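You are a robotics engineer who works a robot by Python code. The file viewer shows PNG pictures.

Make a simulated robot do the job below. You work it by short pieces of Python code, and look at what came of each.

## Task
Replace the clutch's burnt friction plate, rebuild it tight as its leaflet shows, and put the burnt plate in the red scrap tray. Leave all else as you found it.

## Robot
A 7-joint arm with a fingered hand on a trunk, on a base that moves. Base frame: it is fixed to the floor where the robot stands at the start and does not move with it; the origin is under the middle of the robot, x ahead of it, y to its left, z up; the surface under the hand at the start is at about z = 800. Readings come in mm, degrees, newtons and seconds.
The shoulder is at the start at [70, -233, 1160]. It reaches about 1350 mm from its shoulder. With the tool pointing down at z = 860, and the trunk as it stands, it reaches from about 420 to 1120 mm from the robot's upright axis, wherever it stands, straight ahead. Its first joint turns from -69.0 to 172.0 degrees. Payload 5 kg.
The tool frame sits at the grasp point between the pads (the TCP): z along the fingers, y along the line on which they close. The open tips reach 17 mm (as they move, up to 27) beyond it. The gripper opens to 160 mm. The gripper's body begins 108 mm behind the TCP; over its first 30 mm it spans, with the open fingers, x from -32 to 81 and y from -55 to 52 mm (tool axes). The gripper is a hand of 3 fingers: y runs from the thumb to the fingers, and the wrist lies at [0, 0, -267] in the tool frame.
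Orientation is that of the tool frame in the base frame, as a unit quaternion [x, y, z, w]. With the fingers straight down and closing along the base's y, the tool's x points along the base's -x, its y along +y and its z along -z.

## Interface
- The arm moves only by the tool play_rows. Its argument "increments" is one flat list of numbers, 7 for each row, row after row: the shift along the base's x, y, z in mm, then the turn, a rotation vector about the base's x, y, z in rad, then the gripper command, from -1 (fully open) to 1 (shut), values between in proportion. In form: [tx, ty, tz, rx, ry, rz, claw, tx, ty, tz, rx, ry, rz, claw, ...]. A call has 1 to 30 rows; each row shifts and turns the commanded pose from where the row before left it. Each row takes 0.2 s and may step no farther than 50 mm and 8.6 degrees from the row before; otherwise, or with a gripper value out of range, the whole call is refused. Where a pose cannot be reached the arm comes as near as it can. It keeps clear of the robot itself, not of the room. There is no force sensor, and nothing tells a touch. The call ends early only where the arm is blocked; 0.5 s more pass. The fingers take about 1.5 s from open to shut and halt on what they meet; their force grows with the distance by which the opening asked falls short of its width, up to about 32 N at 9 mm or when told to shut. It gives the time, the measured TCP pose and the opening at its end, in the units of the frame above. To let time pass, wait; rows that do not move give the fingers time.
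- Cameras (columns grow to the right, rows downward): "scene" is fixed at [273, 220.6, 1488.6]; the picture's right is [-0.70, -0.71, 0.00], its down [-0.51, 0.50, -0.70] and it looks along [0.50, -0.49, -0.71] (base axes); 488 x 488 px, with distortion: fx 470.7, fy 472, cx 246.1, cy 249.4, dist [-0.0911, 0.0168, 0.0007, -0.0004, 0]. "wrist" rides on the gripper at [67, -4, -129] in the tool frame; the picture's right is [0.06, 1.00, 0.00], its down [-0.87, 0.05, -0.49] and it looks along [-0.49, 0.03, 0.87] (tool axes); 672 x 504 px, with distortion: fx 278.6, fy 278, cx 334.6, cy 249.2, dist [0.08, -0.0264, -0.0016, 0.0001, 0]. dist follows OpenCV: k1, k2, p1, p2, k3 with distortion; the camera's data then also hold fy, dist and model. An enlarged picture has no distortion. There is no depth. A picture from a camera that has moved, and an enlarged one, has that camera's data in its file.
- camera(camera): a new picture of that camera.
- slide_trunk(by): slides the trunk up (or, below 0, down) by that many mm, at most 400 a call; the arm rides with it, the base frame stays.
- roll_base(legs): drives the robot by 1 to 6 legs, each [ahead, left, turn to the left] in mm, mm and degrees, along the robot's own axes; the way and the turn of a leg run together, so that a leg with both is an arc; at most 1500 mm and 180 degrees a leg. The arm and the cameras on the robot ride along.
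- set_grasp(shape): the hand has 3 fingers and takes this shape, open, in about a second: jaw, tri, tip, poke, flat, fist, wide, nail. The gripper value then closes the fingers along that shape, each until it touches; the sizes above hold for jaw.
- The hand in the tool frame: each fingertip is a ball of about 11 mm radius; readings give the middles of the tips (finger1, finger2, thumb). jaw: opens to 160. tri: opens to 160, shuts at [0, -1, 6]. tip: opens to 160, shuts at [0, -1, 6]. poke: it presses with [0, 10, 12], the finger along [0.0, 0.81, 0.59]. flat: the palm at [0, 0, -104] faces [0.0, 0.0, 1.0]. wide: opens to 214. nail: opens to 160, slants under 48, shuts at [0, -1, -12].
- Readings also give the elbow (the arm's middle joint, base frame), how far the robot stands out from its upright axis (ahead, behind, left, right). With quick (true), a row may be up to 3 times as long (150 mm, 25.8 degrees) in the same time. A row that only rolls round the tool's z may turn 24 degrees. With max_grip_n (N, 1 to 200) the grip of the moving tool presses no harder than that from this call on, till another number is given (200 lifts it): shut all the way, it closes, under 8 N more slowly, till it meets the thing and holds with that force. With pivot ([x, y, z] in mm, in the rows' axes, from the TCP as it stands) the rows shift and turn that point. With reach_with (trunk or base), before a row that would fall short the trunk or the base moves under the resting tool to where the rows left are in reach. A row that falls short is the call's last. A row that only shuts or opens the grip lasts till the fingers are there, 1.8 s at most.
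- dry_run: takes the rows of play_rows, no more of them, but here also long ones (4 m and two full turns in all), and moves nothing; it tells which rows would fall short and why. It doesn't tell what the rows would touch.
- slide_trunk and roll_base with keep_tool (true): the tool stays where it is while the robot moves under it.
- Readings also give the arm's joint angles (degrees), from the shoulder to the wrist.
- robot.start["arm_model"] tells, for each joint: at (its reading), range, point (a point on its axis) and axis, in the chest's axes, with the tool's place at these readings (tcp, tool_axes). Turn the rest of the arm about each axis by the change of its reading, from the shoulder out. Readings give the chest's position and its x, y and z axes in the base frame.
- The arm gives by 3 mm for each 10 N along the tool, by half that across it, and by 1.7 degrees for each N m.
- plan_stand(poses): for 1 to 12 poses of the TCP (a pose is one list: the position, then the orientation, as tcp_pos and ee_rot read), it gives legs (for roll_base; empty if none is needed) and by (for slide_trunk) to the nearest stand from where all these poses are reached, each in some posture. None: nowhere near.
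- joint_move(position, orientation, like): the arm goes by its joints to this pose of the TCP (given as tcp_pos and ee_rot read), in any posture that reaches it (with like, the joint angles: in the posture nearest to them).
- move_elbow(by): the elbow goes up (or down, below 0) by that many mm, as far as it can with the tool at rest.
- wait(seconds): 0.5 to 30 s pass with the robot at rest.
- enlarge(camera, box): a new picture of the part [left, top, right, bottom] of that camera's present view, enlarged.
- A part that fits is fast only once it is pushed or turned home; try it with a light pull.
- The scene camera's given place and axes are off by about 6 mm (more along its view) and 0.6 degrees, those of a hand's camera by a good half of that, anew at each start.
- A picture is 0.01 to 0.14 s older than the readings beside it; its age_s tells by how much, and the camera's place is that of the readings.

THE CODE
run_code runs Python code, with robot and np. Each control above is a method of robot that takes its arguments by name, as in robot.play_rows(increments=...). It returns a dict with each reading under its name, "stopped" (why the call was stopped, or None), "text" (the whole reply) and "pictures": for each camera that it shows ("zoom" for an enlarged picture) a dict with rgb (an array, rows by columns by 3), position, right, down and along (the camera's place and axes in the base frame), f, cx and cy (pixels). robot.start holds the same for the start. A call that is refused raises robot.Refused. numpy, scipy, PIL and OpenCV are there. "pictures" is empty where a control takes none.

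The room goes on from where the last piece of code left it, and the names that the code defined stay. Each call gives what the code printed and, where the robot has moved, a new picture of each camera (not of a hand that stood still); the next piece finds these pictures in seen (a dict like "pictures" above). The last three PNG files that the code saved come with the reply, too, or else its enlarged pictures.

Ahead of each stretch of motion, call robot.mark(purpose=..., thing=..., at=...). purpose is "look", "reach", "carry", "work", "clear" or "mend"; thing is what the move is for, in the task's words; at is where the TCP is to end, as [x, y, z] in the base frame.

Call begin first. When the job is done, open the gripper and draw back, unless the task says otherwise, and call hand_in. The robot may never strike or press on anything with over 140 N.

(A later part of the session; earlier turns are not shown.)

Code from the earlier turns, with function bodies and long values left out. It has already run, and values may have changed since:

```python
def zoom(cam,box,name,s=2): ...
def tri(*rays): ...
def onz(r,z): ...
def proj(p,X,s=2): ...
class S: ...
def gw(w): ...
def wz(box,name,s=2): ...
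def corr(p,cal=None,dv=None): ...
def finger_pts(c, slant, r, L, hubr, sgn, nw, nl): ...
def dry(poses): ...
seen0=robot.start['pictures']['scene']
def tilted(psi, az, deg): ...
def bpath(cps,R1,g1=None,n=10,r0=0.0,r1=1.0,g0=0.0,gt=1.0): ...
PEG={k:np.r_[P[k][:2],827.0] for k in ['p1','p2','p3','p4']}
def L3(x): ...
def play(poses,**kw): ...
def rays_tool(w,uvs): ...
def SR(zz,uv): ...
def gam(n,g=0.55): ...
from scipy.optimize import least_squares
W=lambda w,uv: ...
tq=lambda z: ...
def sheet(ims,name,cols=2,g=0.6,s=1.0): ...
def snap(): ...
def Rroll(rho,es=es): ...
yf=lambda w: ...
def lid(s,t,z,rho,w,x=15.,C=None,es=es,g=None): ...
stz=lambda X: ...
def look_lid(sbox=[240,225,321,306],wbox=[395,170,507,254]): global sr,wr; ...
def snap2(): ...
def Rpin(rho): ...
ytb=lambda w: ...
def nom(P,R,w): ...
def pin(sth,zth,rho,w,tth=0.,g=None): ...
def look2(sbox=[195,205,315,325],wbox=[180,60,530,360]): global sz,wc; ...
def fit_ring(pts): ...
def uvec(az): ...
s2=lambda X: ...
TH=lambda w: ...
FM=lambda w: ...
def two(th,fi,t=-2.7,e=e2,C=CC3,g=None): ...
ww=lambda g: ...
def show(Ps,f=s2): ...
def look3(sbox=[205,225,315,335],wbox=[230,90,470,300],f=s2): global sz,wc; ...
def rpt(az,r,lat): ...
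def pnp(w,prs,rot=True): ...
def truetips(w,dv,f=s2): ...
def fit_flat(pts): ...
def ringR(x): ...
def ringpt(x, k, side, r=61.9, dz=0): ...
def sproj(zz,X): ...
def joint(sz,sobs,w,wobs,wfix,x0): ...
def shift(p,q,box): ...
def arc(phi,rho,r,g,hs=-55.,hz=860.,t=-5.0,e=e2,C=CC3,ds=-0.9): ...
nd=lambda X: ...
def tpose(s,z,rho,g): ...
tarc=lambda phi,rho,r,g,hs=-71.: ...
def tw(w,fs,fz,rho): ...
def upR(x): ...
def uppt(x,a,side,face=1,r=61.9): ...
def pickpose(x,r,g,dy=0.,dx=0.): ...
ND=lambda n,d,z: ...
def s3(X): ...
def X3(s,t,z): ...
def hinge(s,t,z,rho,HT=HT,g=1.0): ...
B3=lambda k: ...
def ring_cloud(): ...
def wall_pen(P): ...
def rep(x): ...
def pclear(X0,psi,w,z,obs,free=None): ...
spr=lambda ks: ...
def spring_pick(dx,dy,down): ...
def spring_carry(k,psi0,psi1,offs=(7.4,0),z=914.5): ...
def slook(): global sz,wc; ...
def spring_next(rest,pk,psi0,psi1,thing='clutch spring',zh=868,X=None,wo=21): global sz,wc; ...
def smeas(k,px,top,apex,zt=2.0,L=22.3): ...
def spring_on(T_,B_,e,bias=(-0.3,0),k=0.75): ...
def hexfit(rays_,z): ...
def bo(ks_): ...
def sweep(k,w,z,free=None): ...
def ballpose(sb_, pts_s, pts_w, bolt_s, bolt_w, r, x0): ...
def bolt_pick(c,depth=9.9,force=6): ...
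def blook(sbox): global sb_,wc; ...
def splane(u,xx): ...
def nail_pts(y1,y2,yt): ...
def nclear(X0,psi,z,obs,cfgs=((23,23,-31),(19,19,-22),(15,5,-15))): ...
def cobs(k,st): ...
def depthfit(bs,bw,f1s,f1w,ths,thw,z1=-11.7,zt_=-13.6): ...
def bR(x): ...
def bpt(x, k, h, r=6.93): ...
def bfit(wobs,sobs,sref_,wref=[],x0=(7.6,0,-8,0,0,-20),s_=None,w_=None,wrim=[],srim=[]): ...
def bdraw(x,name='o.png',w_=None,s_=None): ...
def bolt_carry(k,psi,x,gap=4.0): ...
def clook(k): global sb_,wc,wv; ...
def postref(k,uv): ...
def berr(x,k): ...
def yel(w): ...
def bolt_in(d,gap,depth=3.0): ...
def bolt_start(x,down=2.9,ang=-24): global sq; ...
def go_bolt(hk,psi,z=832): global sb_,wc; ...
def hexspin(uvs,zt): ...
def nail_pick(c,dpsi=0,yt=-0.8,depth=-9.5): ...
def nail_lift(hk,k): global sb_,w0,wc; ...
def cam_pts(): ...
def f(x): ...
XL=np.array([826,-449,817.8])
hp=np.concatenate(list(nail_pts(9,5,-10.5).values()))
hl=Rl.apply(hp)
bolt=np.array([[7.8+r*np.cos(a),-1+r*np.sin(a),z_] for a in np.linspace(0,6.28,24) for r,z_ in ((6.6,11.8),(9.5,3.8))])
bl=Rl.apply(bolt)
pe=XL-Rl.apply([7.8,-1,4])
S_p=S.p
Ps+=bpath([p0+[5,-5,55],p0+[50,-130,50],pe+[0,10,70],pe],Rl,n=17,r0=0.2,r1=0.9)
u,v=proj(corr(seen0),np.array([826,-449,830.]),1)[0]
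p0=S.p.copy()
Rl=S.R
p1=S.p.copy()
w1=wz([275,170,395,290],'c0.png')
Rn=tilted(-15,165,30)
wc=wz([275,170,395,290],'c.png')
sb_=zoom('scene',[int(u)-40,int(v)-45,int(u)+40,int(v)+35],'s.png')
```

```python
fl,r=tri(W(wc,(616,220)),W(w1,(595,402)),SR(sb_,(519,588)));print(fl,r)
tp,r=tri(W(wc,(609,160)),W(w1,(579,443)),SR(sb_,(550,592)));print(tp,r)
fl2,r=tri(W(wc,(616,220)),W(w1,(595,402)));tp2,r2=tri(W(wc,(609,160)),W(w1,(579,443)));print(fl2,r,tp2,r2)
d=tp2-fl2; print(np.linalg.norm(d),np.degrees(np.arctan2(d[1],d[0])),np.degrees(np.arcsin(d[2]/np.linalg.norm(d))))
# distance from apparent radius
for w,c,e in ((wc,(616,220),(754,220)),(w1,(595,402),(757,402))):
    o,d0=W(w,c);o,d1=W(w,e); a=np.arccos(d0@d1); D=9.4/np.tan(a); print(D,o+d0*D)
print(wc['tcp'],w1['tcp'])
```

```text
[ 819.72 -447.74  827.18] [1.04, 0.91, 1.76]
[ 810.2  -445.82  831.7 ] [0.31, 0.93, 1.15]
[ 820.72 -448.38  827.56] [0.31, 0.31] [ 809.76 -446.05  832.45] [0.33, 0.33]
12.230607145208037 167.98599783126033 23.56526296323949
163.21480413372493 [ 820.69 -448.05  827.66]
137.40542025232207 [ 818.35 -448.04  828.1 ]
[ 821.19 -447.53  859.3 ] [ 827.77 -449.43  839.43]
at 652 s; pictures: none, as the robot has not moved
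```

```python
FL=np.array([820.5,-448.2,817.8]); azs=168.0
es=np.array([np.cos(np.radians(azs)),np.sin(np.radians(azs)),0]); el=np.array([-es[1],es[0],0])
def bolt_sd(P,th):
    # P in (along,lat,height); th shank elevation in deg
    t=np.radians(th); s=np.array([np.cos(t),0,np.sin(t)]); u_=np.array([-np.sin(t),0,np.cos(t)])
    c=(np.array([2.2,0,0])+9.4*u_+1.6*s) if th>=0 else (np.array([3.8,0,0])+9.4*u_)
    Q=P-c; h=Q@s; r=np.linalg.norm(Q-np.outer(h,s),axis=1)
    def cyl(r0,h0,h1):
        a=r-r0;b=np.maximum(h0-h,h-h1);return np.minimum(np.maximum(a,b),0)+np.hypot(np.maximum(a,0),np.maximum(b,0))
    return cyl(3,0,10.3),np.minimum(cyl(9.4,-1.6,0),cyl(6.9,-9.6,-1.6))
def dense_f1(y):
    c=np.array([15.3,y,-12.0]); a_,n_=finger_pts(c,71,10.6,25.5,11,1,6.5,6)
    cen=n_.mean(0); nn=np.concatenate([cen+(n_-cen)*f for f in (1,0.7,0.4)])
    n2=np.concatenate([(n_+np.roll(n_,1,0))/2,nn])
    return np.r_[a_,n2],n_
for L in (30,40):
    R=tilted(-12,168,L)
    F,nl_=dense_f1(19); Pw=R.apply(F); Pl=np.c_[Pw@es,Pw@el,Pw[:,2]]
    low=Pl[np.argmin(Pl[:,2])]; print('L',L,'low',np.round(low,1))
    nw=R.apply(nl_); nw=np.c_[nw@es,nw@el,nw[:,2]]-low; print(np.round(nw[np.argsort(nw[:,2])[:9]],1).tolist())
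    oth=np.concatenate([v for k,v in nail_pts(19,18.5,-19.3).items() if k!='f1']); oth=R.apply(oth); oth=np.c_[oth@es,oth@el,oth[:,2]]-low
    Pl=Pl-low
    for da,dl,dh in ((0,0,0),(1.5,0,0),(-1.5,0,0),(0,2,0),(0,-2,0),(0,0,1.5),(0,0,-1.5)):
        th=23.; out=[]
        for a,h in ((7,19),(7.5,16),(10,13.5),(13,11),(15.5,9),(18,7.5),(21,7),(24,8)):
            o=np.array([a+da,dl,h+dh])
            while th>-30 and bolt_sd(Pl+o,th)[0].min()<0: th-=0.5
            if th<-15: th2=-30
            else: th2=th
            out.append((th,round(float(bolt_sd(Pl+o,th)[1].min()),1),round(float(min(x.min() for x in bolt_sd(oth+o,th))),1)))
        print((da,dl,dh),out)
```

```text
L 30 low [ 18.2 -18.3 -11.1]
[[0.0, 0.0, 0.0], [-0.7, 0.9, 0.1], [0.6, -1.2, 0.2], [-1.7, 1.5, 0.4], [1.1, -3.7, 0.8], [-3.0, 1.8, 1.0], [1.4, -6.3, 1.7], [1.3, -7.5, 2.2], [-5.5, 1.9, 2.4]]
(0, 0, 0) [(23.0, 5.7, 21.6), (23.0, 3.5, 19.0), (7.0, -0.5, 15.6), (-10.0, -0.7, 13.0), (-20.0, -1.9, 11.0), (-23.5, -0.7, 8.9), (-23.5, 0.7, 7.1), (-23.5, 3.1, 5.4)]
(1.5, 0, 0) [(23.0, 6.5, 20.7), (23.0, 4.4, 18.0), (6.0, 0.1, 14.8), (-8.5, -0.8, 11.7), (-17.0, -0.6, 10.0), (-17.0, 0.9, 7.1), (-17.0, 3.9, 4.5), (-17.0, 6.5, 4.4)]
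(-1.5, 0, 0) [(23.0, 5.0, 22.6), (23.0, 2.7, 20.1), (8.5, -0.7, 16.4), (-13.0, -1.5, 14.1), (-26.0, -3.2, 12.9), (-28.0, -2.8, 10.5), (-28.0, -0.7, 8.4), (-28.0, 0.3, 7.5)]
(0, 2, 0) [(23.0, 6.0, 21.6), (23.0, 3.7, 19.0), (8.0, 0.1, 15.6), (-7.5, -0.7, 12.7), (-17.0, -1.2, 11.0), (-18.0, -0.8, 8.5), (-18.0, 2.2, 5.8), (-18.0, 4.8, 4.8)]
(0, -2, 0) [(23.0, 5.6, 21.7), (23.0, 3.4, 19.1), (9.5, -0.2, 15.8), (-8.5, -0.7, 12.9), (-21.0, -1.9, 11.2), (-25.0, -0.9, 9.1), (-25.0, 0.3, 7.6), (-25.0, 2.7, 5.8)]
(0, 0, 1.5) [(23.0, 7.0, 22.8), (23.0, 4.7, 20.1), (15.0, 2.2, 17.4), (0.5, -0.6, 13.2), (-10.5, -0.7, 10.9), (-13.5, 0.0, 8.5), (-13.5, 3.0, 6.2), (-13.5, 5.7, 6.3)]
(0, 0, -1.5) [(23.0, 4.5, 20.5), (16.0, 0.5, 18.1), (-4.0, -0.8, 15.1), (-25.5, -3.2, 13.8), (-30.0, -3.9, 11.5), (-30.0, -1.5, 8.8), (-30.0, -0.5, 6.6), (-30.0, 1.8, 6.0)]
L 40 low [ 16.  -18.3 -14.1]
[[0.0, 0.0, 0.0], [0.6, -1.2, 0.1], [-0.7, 0.9, 0.2], [1.2, -3.7, 0.6], [-1.6, 1.5, 0.7], [1.7, -6.3, 1.4], [-2.8, 1.8, 1.5], [1.7, -7.5, 2.0], [1.3, -8.4, 2.6]]
(0, 0, 0) [(23.0, 7.1, 23.5), (23.0, 5.2, 20.7), (7.0, 0.9, 18.3), (-10.0, -0.8, 14.4), (-20.0, -0.6, 12.4), (-23.0, -0.7, 10.1), (-23.0, 1.4, 8.2), (-23.0, 3.8, 8.5)]
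(1.5, 0, 0) [(23.0, 8.1, 22.9), (23.0, 6.2, 20.0), (6.0, 1.8, 17.8), (-8.5, -0.7, 13.7), (-17.0, -0.7, 11.2), (-17.0, 1.6, 8.8), (-17.0, 4.7, 7.8), (-17.0, 7.2, 9.2)]
(-1.5, 0, 0) [(23.0, 6.1, 24.3), (23.0, 4.2, 21.4), (8.5, 0.3, 18.9), (-12.5, -0.7, 15.4), (-25.0, -1.7, 13.6), (-27.0, -1.5, 11.5), (-27.0, -0.8, 9.5), (-27.0, 1.1, 8.9)]
(0, 2, 0) [(23.0, 7.3, 23.5), (23.0, 5.4, 20.7), (7.5, 1.4, 18.4), (-8.0, -0.8, 14.3), (-17.5, -0.8, 12.0), (-17.5, 0.1, 9.5), (-17.5, 3.1, 8.0), (-17.5, 5.6, 9.0)]
(0, -2, 0) [(23.0, 7.0, 23.6), (23.0, 5.1, 20.8), (10.5, 1.7, 18.4), (-7.5, -0.7, 14.4), (-18.5, -0.7, 12.3), (-22.5, -0.8, 10.2), (-22.5, 1.6, 8.3), (-22.5, 4.1, 8.5)]
(0, 0, 1.5) [(23.0, 8.2, 24.9), (23.0, 6.3, 22.0), (23.0, 6.4, 18.6), (23.0, 7.8, 15.1), (23.0, 9.3, 12.4), (23.0, 11.0, 10.4), (23.0, 13.6, 9.8), (23.0, 16.8, 11.5)]
(0, 0, -1.5) [(23.0, 6.0, 22.2), (16.0, 2.2, 20.0), (-4.0, -0.8, 16.5), (-24.0, -1.7, 14.3), (-30.0, -2.3, 12.2), (-30.0, -1.2, 9.9), (-30.0, 0.1, 8.0), (-30.0, 2.2, 7.3)]
at 652 s; pictures: none, as the robot has not moved
```

```python
psi=-98; Rp=tilted(psi,168,19)
print(np.round(Rp.as_matrix(),2))
g=gw(20); yt=-21.4
s_=np.radians(69);a_=np.array([0,np.sin(s_),np.cos(s_)]);n_=np.array([0,-np.cos(s_),np.sin(s_)])
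edge=np.array([0,yt,-12.9])+n_*12.9+a_*7.3
print('edge tool',edge)
def tcp_edge(a,h,l=0): return FL+es*a+el*l+[0,0,h]-Rp.apply(edge)
hv=tcp_edge(5,25)
print(hv,S.p)
Pq=bpath([S.p+[0,0,8],hv+[0,0,12],hv],Rp,g,n=7,r1=0.9)
for p,R,gg in Pq:
    X=np.concatenate(list(nail_pts(21,21,-21.4).values())); X=R.apply(X)+p; Q=X-FL; Q=np.c_[Q@es,Q@el,Q[:,2]]
    print(np.round(p,1),round(float(min(x.min() for x in bolt_sd(Q,23))),1),round(X[:,2].min(),1))
dry(Pq)
```

```text
[[ 0.14  0.94  0.32]
 [ 0.99 -0.13 -0.07]
 [-0.02  0.32 -0.95]]
edge tool [  0.   -19.21   1.76]
[ 833.05 -449.5   850.7 ] [ 819.56 -446.38  859.39]
[ 819.9 -446.5  861.2] 27.2 851.8
[ 821.4 -446.8  863. ] 26.1 855.8
[ 824.5 -447.5  863.2] 23.3 854.8
[ 828.2 -448.4  861.4] 19.3 852.4
[ 831.2 -449.1  857.8] 15.4 849.1
[ 832.7 -449.4  853.8] 12.3 845.6
[ 833.  -449.5  850.7] 9.5 842.7
every row is in reach
fingertips at the last pose, as now bent (base frame): [[849.0, -437.0, 868.0], [844.0, -467.0, 869.0], [810.0, -447.0, 857.0]]
at 652 s; pictures: scene, wrist
```

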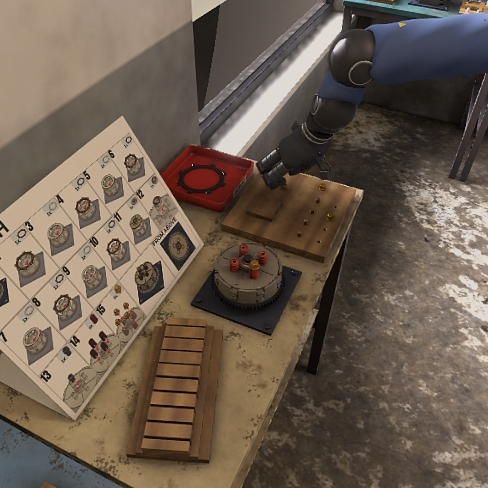

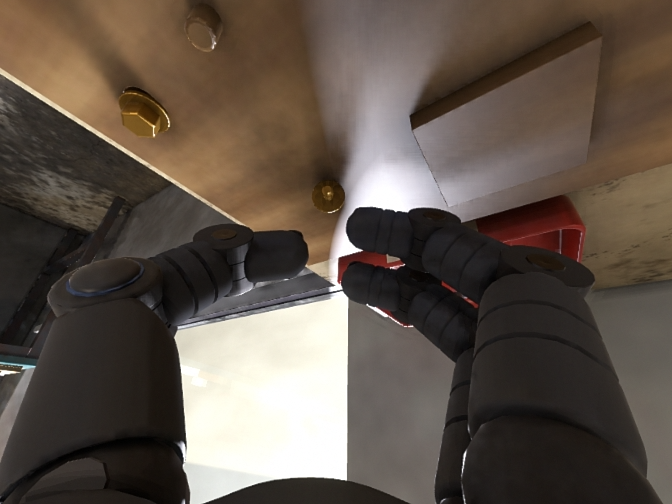

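```python
print(PEG)
robot.mark(purpose='mend',thing='clutch bolt',at=L3(hv))
play(Pq,quick=True)
u,v=proj(corr(seen0),FL+[0,0,15],1)[0]
wc=wz([255,160,375,280],'c.png'); gam('c.png'); sb_=zoom('scene',[int(u)-25,int(v)-25,int(u)+25,int(v)+25],'s.png'); gam('s.png')
```

```text
{'p1': array([ 693.96, -358.34,  827.  ]), 'p2': array([ 708.68, -396.24,  827.  ]), 'p3': array([ 723.29, -433.63,  827.  ]), 'p4': array([ 737.9 , -471.42,  827.  ])}
t 654.0 tcp [831.9, -449.4, 851.4] err [-1.15  0.1   0.7 ] rot err [ 0.06  0.09 -0.05] w 18.4 stop None
   tips [[14.4, 19.2, -11.5], [-14.6, 20.5, -11.7], [0.1, -20.6, -13.0]] j [107.7, 57.8, -110.5, 102.8, -72.3, -8.2, 142.0]
at 654 s; pictures: scene, wrist, c.png, s.png
```

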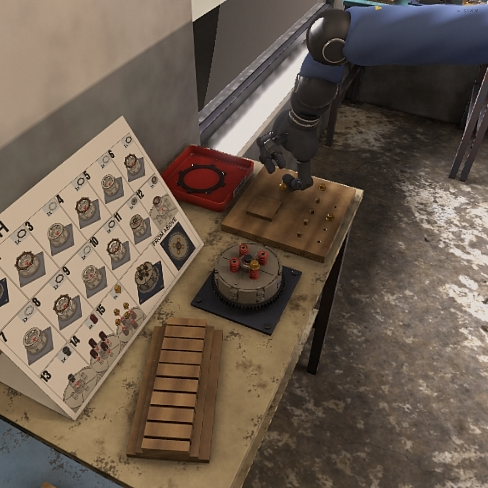

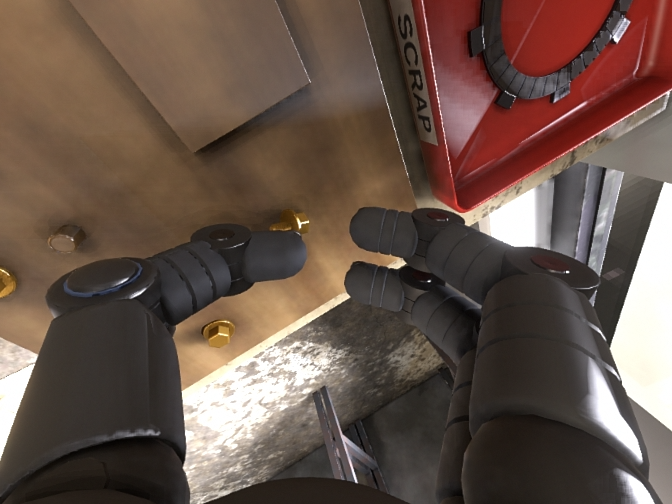

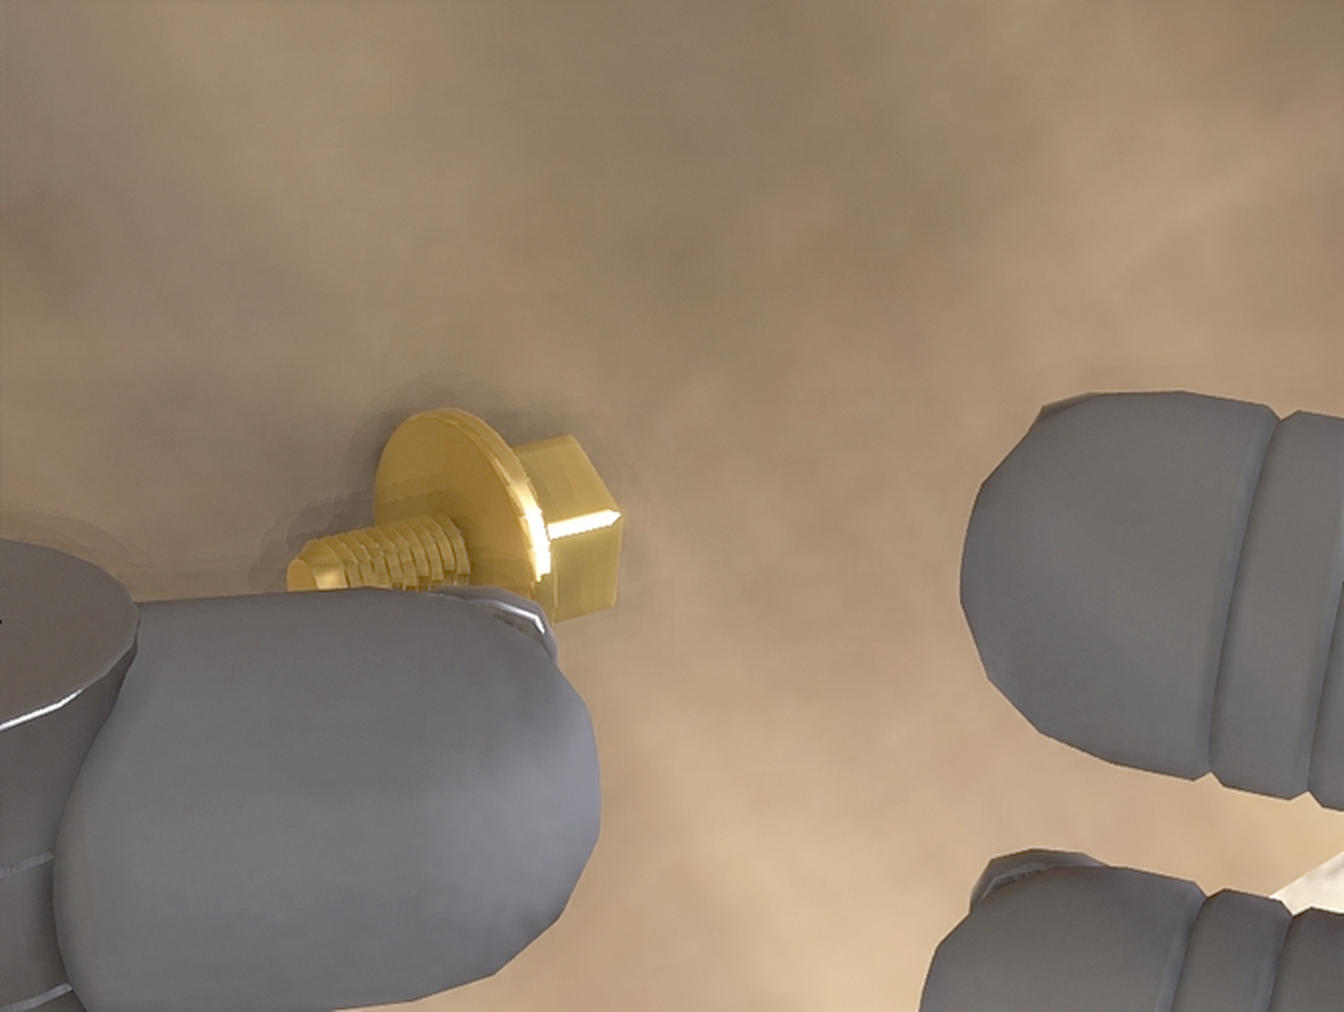

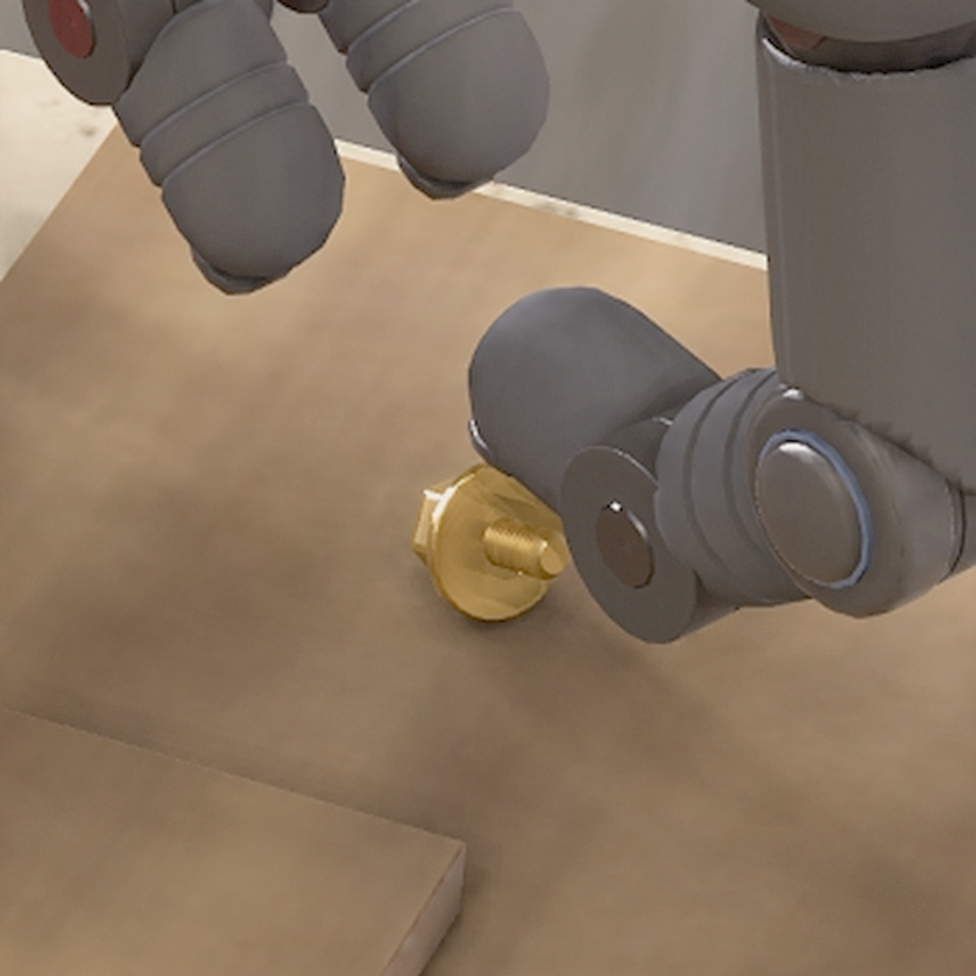

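```python
def relfit(bs,bw,zb,balls):
    Bw=onz(SR(sb_,bs),zb); o,d=rays_tool(wc,[bw])[0]
    def f(x):
        c=o+d*x[0]; T=Bw-wc['Rt'].apply(c); res=[]
        for i,(c0,rr_,ps,pw) in enumerate(balls):
            cen=x[1+3*i:4+3*i]; X=T+wc['Rt'].apply(cen)
            for u in ps: o2,d2=SR(sb_,u); res.append(np.linalg.norm(np.cross(X-o2,d2))-rr_)
            for o2,d2 in rays_tool(wc,pw): res.append(np.linalg.norm(np.cross(cen-o2,d2))-rr_)
            res+=list((cen-c0)*[0.5,0.2,0.7])
        return res
    s=least_squares(f,np.r_[160,np.concatenate([b[0] for b in balls])]); c=o+d*s.x[0]
    print(np.round(s.x,2),np.round(s.fun,2)); T=Bw-wc['Rt'].apply(c); print('T',np.round(T,1),'T-cmd',np.round(T-S.p,1),'Bw',np.round(Bw,1))
    return T,Bw,s.x
T,Bw,x=relfit((551,557),(300,575),832.0,[(np.array([0,-20.6,-13.3]),11.9,[(470,385),(497,315),(570,287),(630,305)],[(600,790),(590,710),(558,915),(495,975)]),(np.array([14.6,19.2,-11.6]),10.2,[(345,190),(327,240),(293,272)],[(961,590),(982,485),(990,680),(1040,735)])])
cen=T+wc['Rt'].apply(x[1:4]); eg=cen+wc['Rt'].apply(n_*12.9+a_*7.3)
print('edge rel tip',(eg-Bw)@es,(eg-Bw)@el,eg[2]-817.8)
print('flange',onz(SR(sb_,(500,545)),827.1))
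```

```text
[152.06   0.34 -21.16 -13.03  15.27  20.08 -11.56] [-0.24  0.24 -0.2  -0.23 -0.1   0.17 -0.04  0.17  0.17 -0.11  0.19 -0.26 -0.31  0.2  -0.02  0.09  0.06  0.22  0.34  0.18  0.03]
T [ 834.1 -450.6  848.2] T-cmd [ 1.  -1.1 -2.5] Bw [ 808.8 -443.5  832. ]
edge rel tip -8.841011310245518 2.5925131997301727 22.696022791740802
flange [ 818.52 -445.78  827.1 ]
at 654 s; pictures: none, as the robot has not moved
```

```python
p0=S.p.copy(); cur=np.array([1.3,2.6,22.7])
def pe_(a,h,l=0): return p0+es*(a-cur[0])+el*(l-cur[1])+[0,0,h-cur[2]]
way=[(4.6,20),(5.7,16),(10.8,12.4),(14.6,9.5),(17.2,7.7),(22,8),(27,13),(27,24)]
robot.mark(purpose='mend',thing='clutch bolt',at=L3(pe_(*way[-1])))
play([(pe_(a,h),Rp,S.g) for a,h in way])
wc=wz([255,160,415,280],'c.png'); gam('c.png'); sb_=zoom('scene',[int(u)-25,int(v)-25,int(u)+25,int(v)+25],'s.png'); gam('s.png')
```

```text
t 656.0 tcp [808.1, -443.9, 852.3] err [-0.35 -2.29  0.3 ] rot err [ 0.06  0.09 -0.05] w 18.4 stop None
   tips [[14.4, 19.2, -11.5], [-14.6, 20.5, -11.7], [0.1, -20.6, -13.0]] j [108.5, 59.3, -110.8, 106.7, -72.9, -8.9, 144.2]
at 656 s; pictures: scene, wrist, c.png, s.png
```

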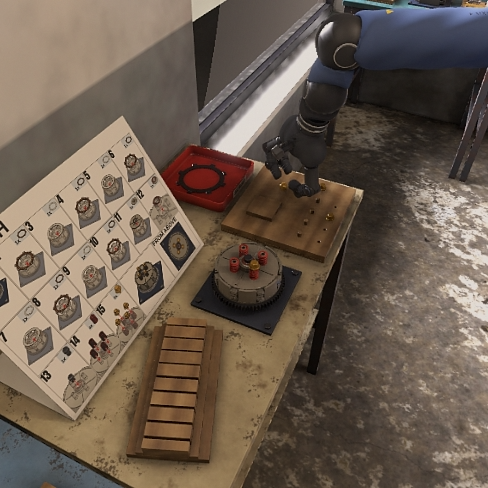

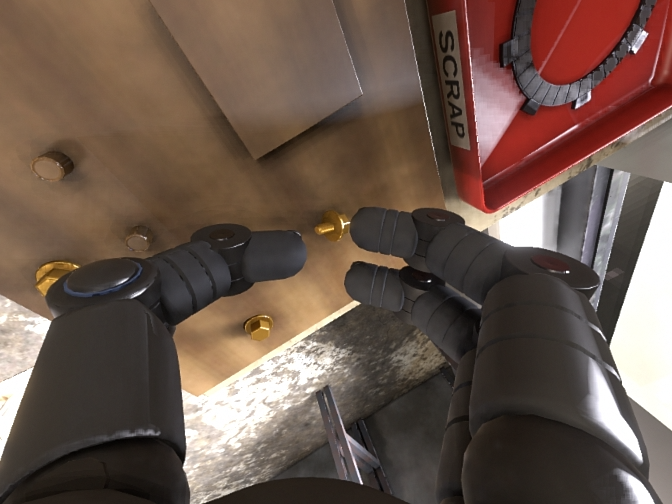

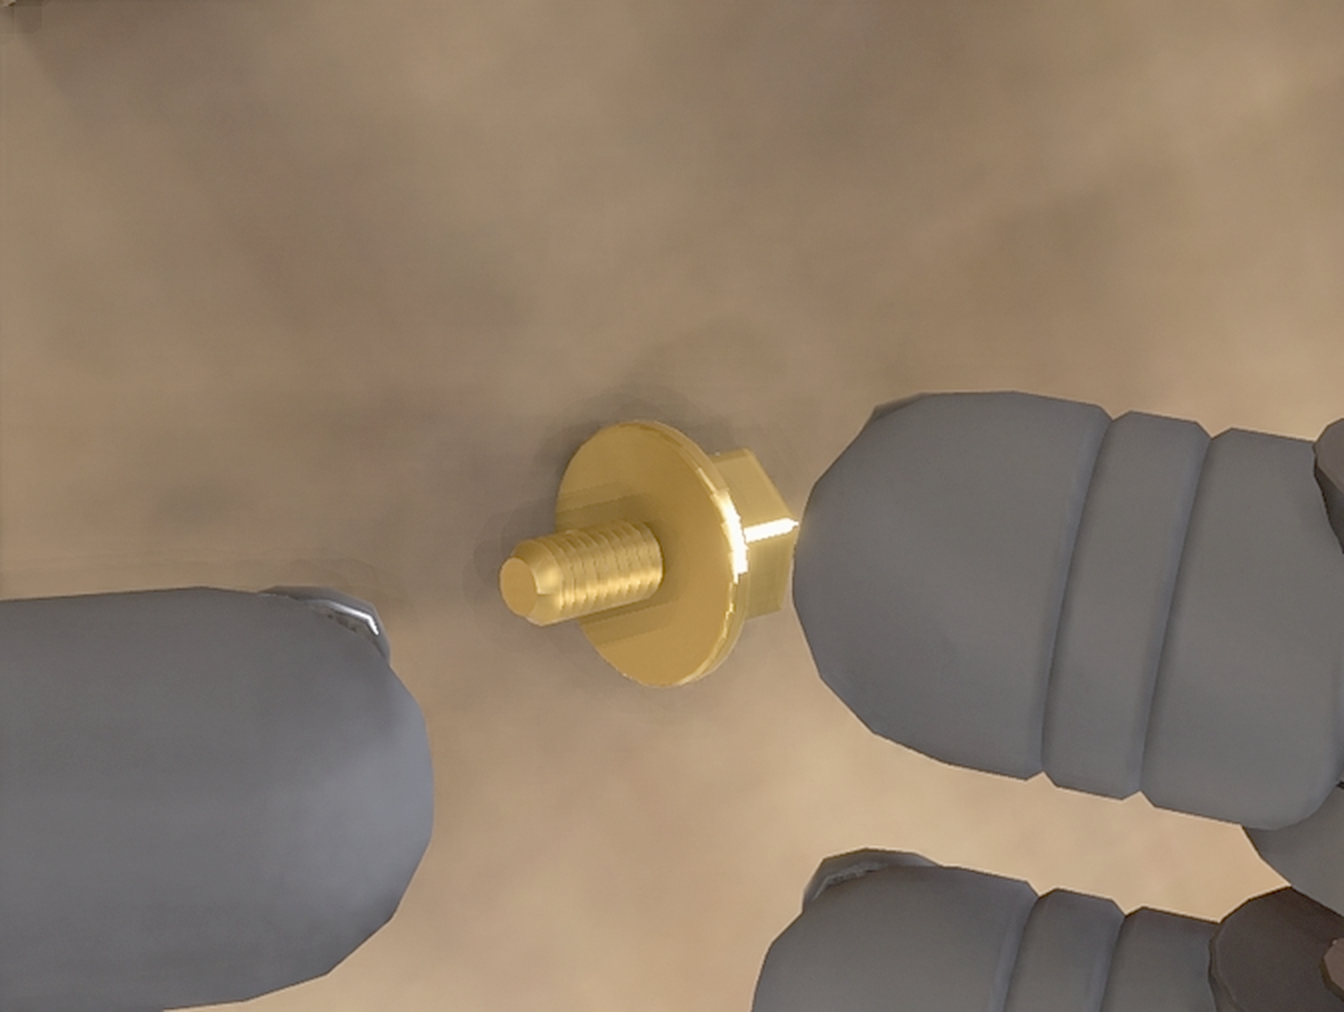

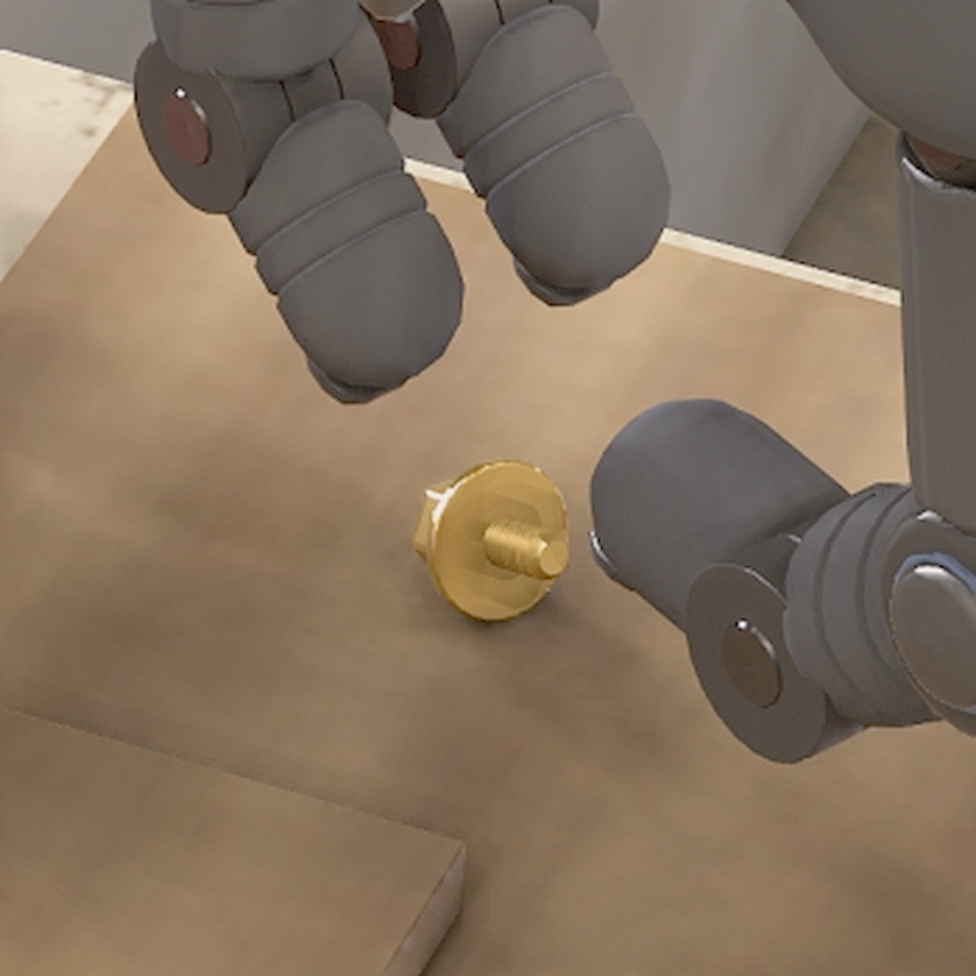

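```python
T,Bw,x=relfit((552,557),(517,586),832.0,[(np.array([0,-20.6,-13.3]),11.9,[(590,497),(615,430),(688,399),(750,418)],[(433,790),(423,710),(391,915),(328,975)]),(np.array([14.6,19.2,-11.6]),10.2,[(464,295),(446,350),(410,383)],[(793,590),(814,485),(822,680),(872,735)])])
cen=T+wc['Rt'].apply(x[1:4]); eg=cen+wc['Rt'].apply(n_*12.9+a_*7.3)
print('edge rel tip',(eg-Bw)@es,(eg-Bw)@el,eg[2]-817.8)
print('nail edge seen',tri(SR(sb_,(596,545)),(wc['position']*0+W(wc,(372,622))[0]+T-wc['tcp'],W(wc,(372,622))[1])), eg)
fl=onz(SR(sb_,(500,541)),827.1); print(fl,(Bw-fl)@es,(Bw-fl)@el)
o,d0=W(wc,(640,420));o,d1=W(wc,(662,687)); print(9.4/np.tan(np.arccos(d0@d1)/2), np.linalg.norm(fl-(o+T-wc['tcp'])))
```

```text
[158.76   0.2  -21.14 -13.15  15.03  20.07 -11.56] [-0.39  0.24 -0.   -0.22 -0.08  0.24 -0.12  0.05  0.1  -0.11  0.1   0.07 -0.19  0.06 -0.06  0.16 -0.08  0.04  0.21  0.17  0.03]
T [ 809.5 -443.3  848.8] T-cmd [ 1.1 -1.7 -3.2] Bw [ 808.7 -443.6  832. ]
edge rel tip 16.636780413267502 0.6690535004504827 23.482244483195018
nail edge seen (array([ 797.  , -437.09,  843.76]), [0.01, 0.01]) [ 792.28 -440.76  841.28]
[ 819.03 -446.35  827.1 ] 10.690354819164197 -0.5701606003975132
166.5124473768862 166.45270236394518
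at 656 s; pictures: none, as the robot has not moved
```

```python
p0=S.p.copy(); cur=np.array([26.7,0.7,23.5])
way=[(14,24),(4,23),(2,19),(2.5,16),(5,13.5)]
robot.mark(purpose='mend',thing='clutch bolt',at=L3(pe_(*way[-1])))
play([(pe_(a,h),Rp,S.g) for a,h in way])
wc=wz([255,160,415,280],'c.png'); gam('c.png'); sb_=zoom('scene',[int(u)-25,int(v)-25,int(u)+25,int(v)+25],'s.png'); gam('s.png')
```

```text
t 657.4 tcp [829.2, -447.5, 841.0] err [-0.62 -2.06 -1.  ] rot err [-0.02  0.18 -0.06] w 18.5 stop None
   tips [[14.4, 19.2, -11.5], [-14.6, 20.5, -11.7], [0.1, -20.6, -13.0]] j [106.8, 57.9, -110.4, 103.3, -71.8, -8.9, 142.3]
at 658 s; pictures: scene, wrist, c.png, s.png
```

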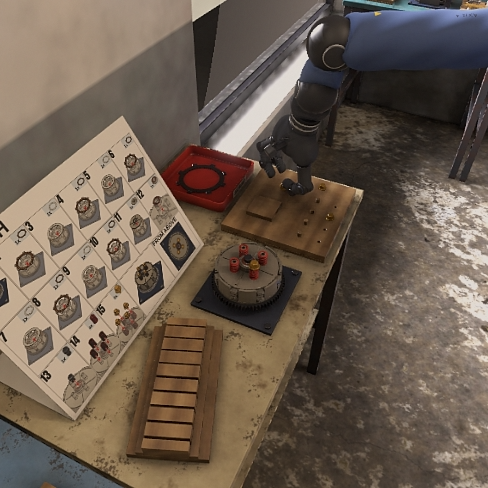

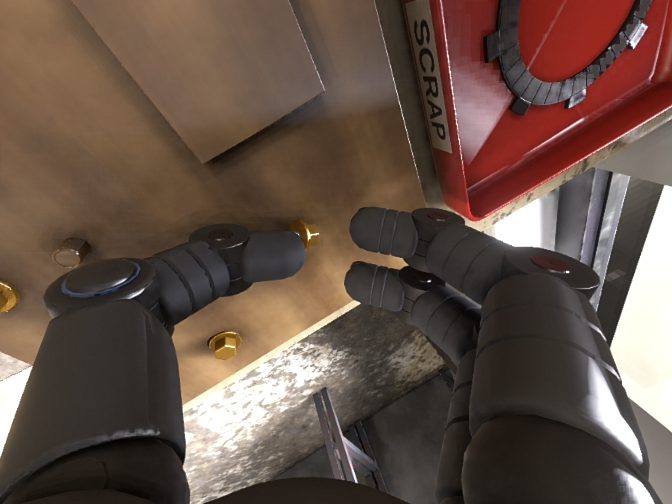

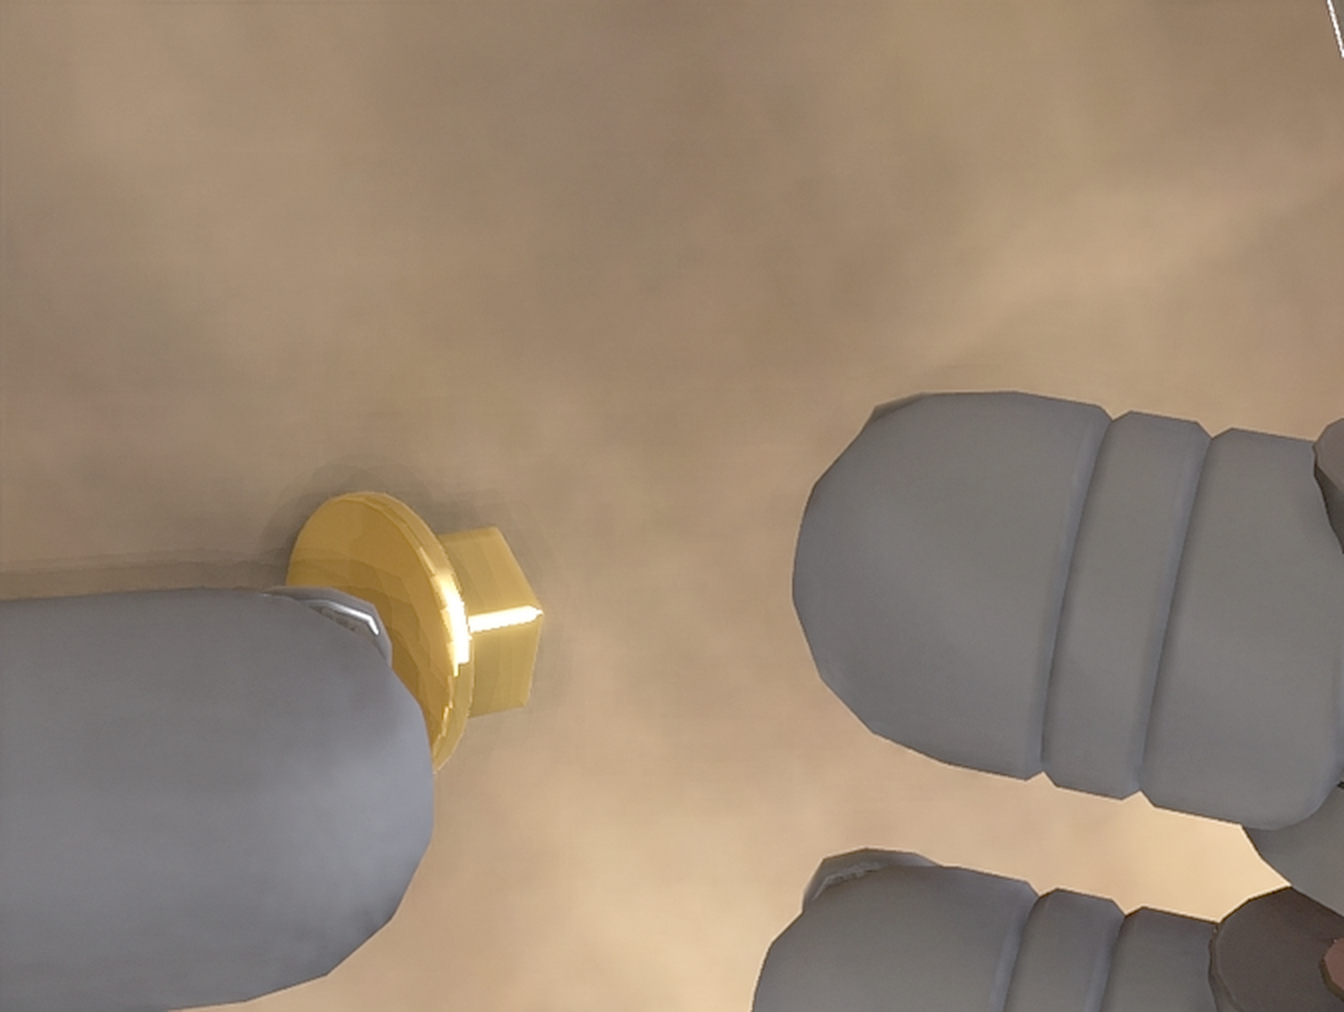

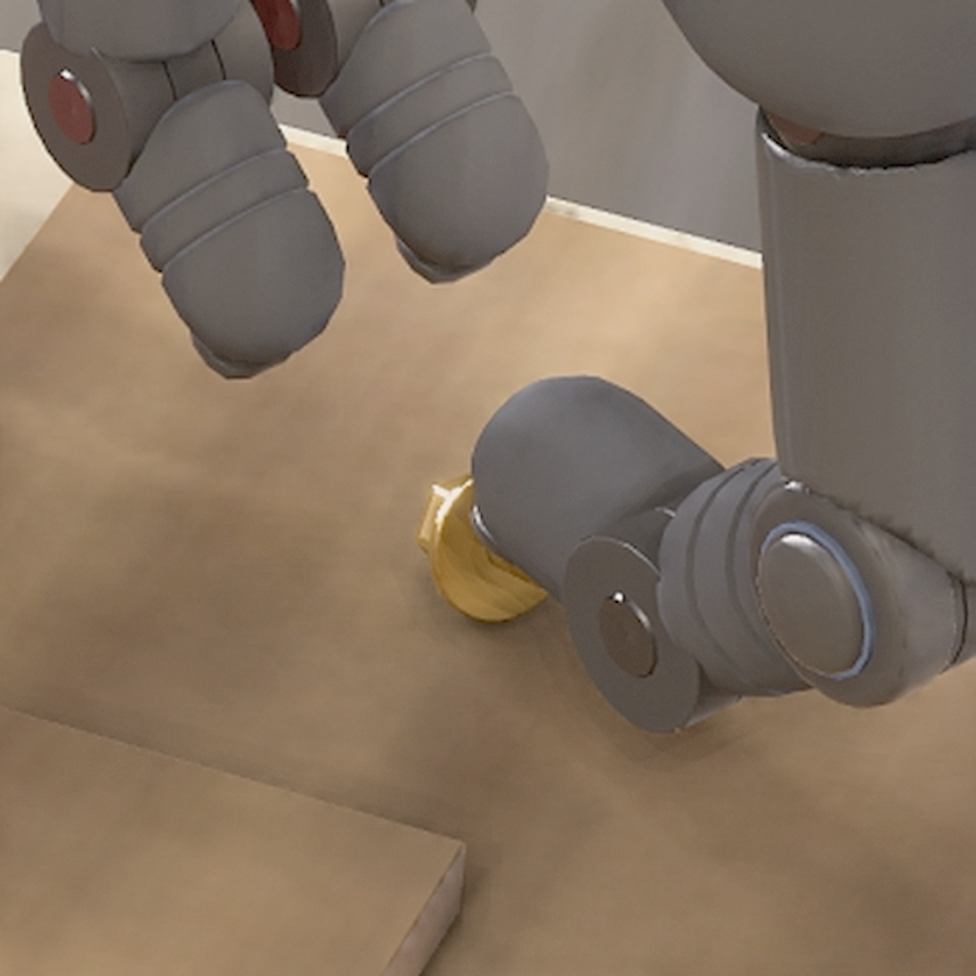

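```python
way=[(6.6,12.3),(8.8,10.3),(11.2,8.6),(13.5,6.9),(15.6,5.3),(18.5,4.5),(24,6),(27,14),(27,26)]
robot.mark(purpose='mend',thing='clutch bolt',at=L3(pe_(*way[-1])))
play([(pe_(a,h),Rp,S.g) for a,h in way])
wc=wz([255,160,415,280],'c.png'); gam('c.png'); sb_=zoom('scene',[int(u)-25,int(v)-25,int(u)+25,int(v)+25],'s.png'); gam('s.png')
```

```text
t 659.9 tcp [808.2, -443.3, 855.2] err [-0.1  -2.44  0.7 ] rot err [-0.02  0.18 -0.06] w 19.6 stop None
   tips [[14.4, 19.2, -11.5], [-14.6, 20.5, -11.7], [0.5, -21.6, -13.0]] j [108.5, 59.2, -110.4, 106.6, -73.3, -8.8, 144.3]
at 660 s; pictures: scene, wrist, c.png, s.png
```

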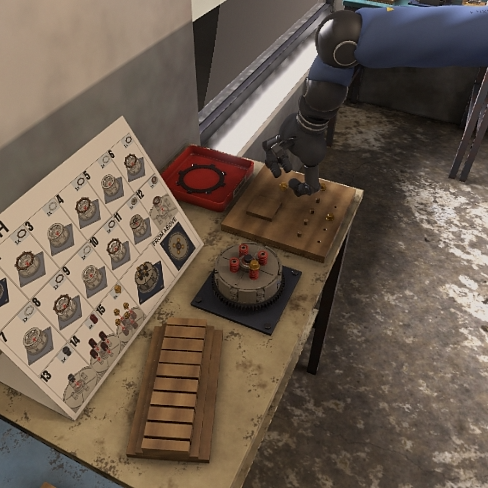

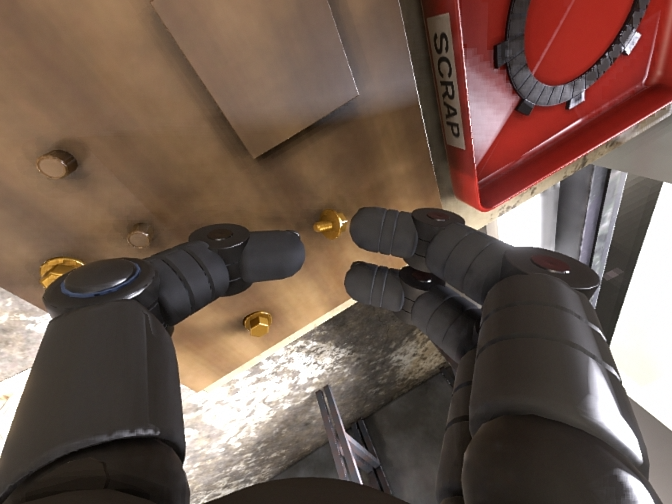

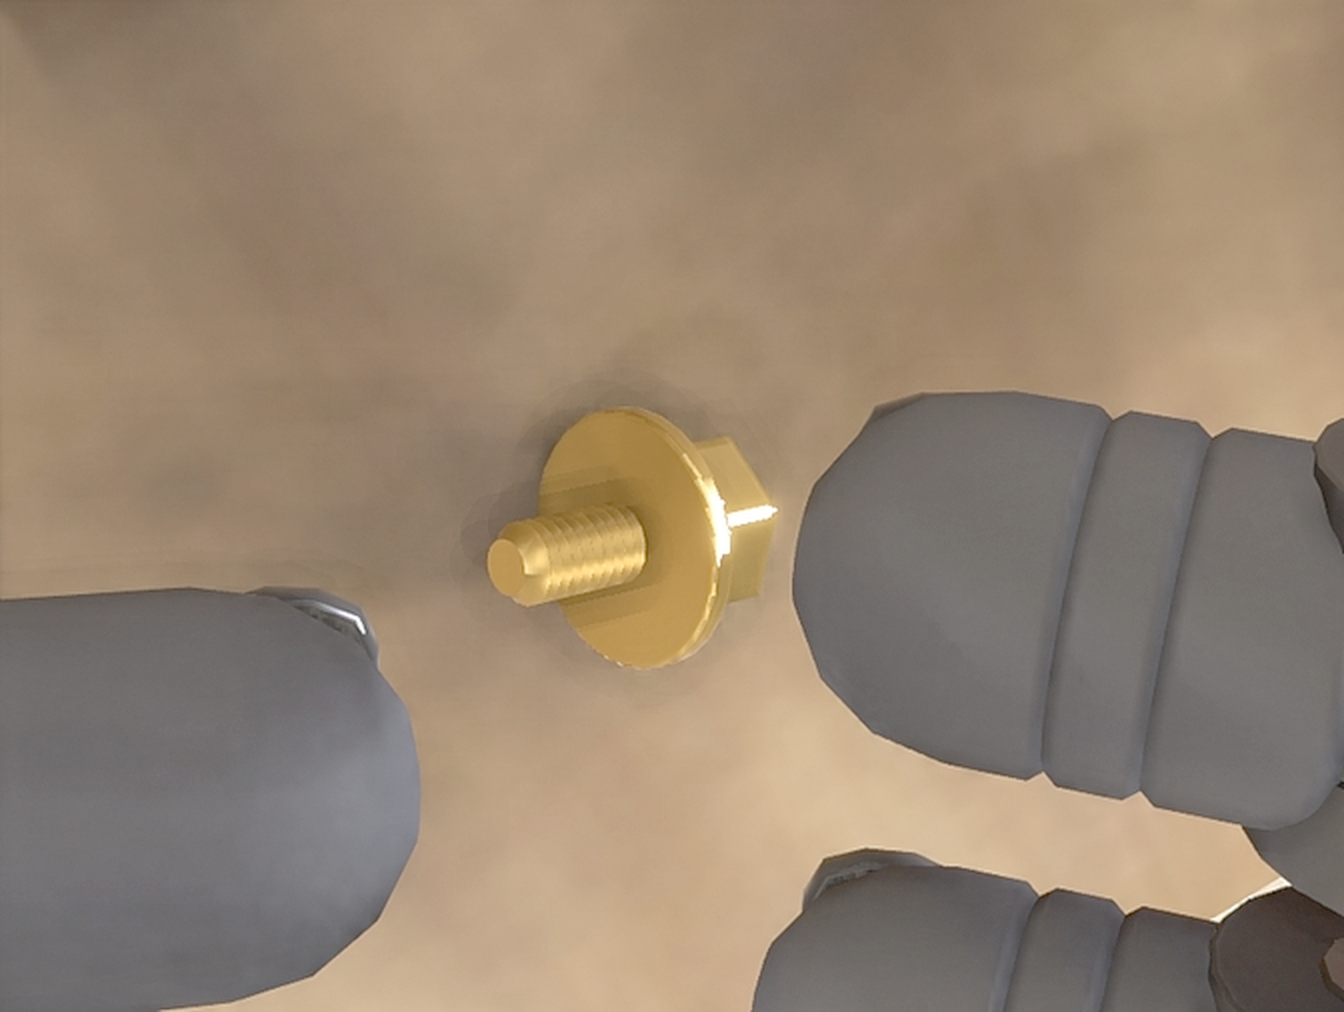

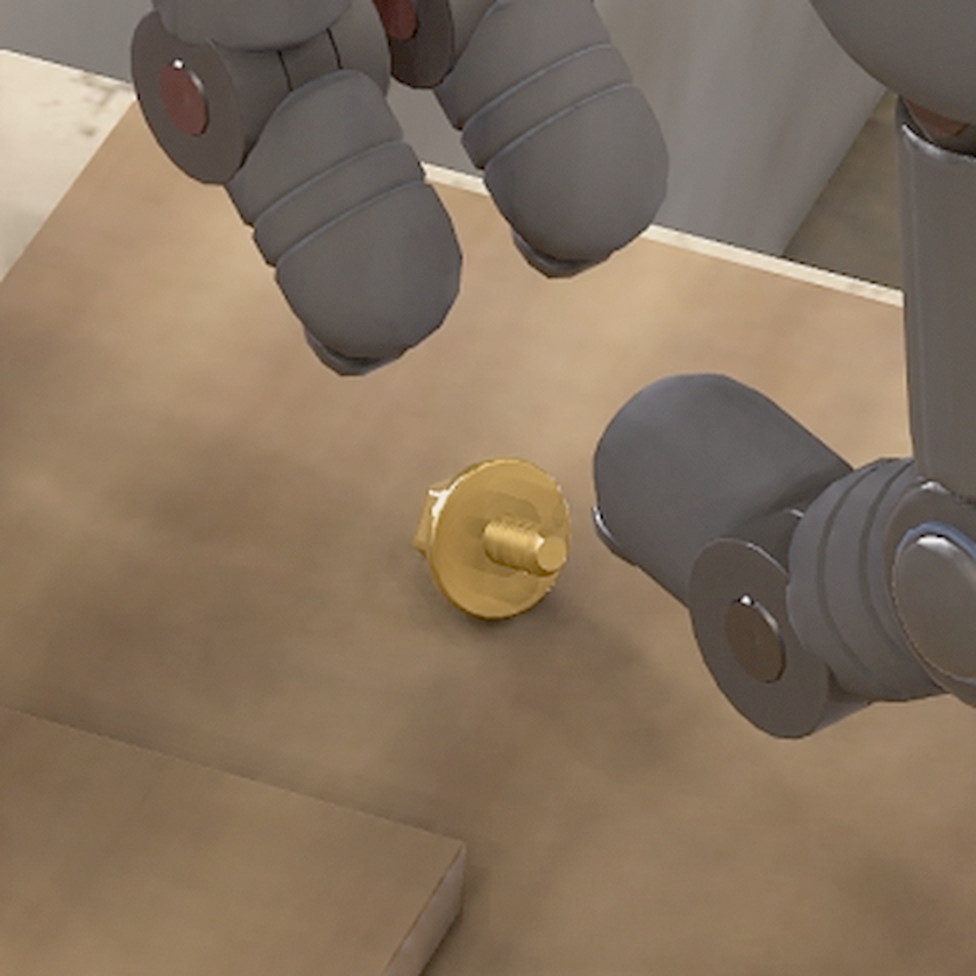

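```python
s_up=sb_; w_up=wc
way=[(14,25),(4,23),(2,19),(2.5,16),(5,13.3),(7.5,11),(9.7,9.2)]
robot.mark(purpose='mend',thing='clutch bolt',at=L3(pe_(*way[-1])))
play([(pe_(a,h),Rp,S.g) for a,h in way])
wc=wz([255,180,375,270],'c.png'); gam('c.png'); sb_=zoom('scene',[int(u)-25,int(v)-25,int(u)+25,int(v)+25],'s.png'); gam('s.png')
```

```text
t 661.6 tcp [825.5, -444.2, 838.4] err [0.27 0.26 0.7 ] rot err [-0.02  0.18 -0.06] w 19.3 stop None
   tips [[14.4, 19.2, -11.5], [-14.6, 20.5, -11.7], [0.5, -21.6, -13.0]] j [108.2, 57.9, -111.9, 104.1, -71.3, -8.6, 143.0]
at 662 s; pictures: scene, wrist, c.png, s.png
```

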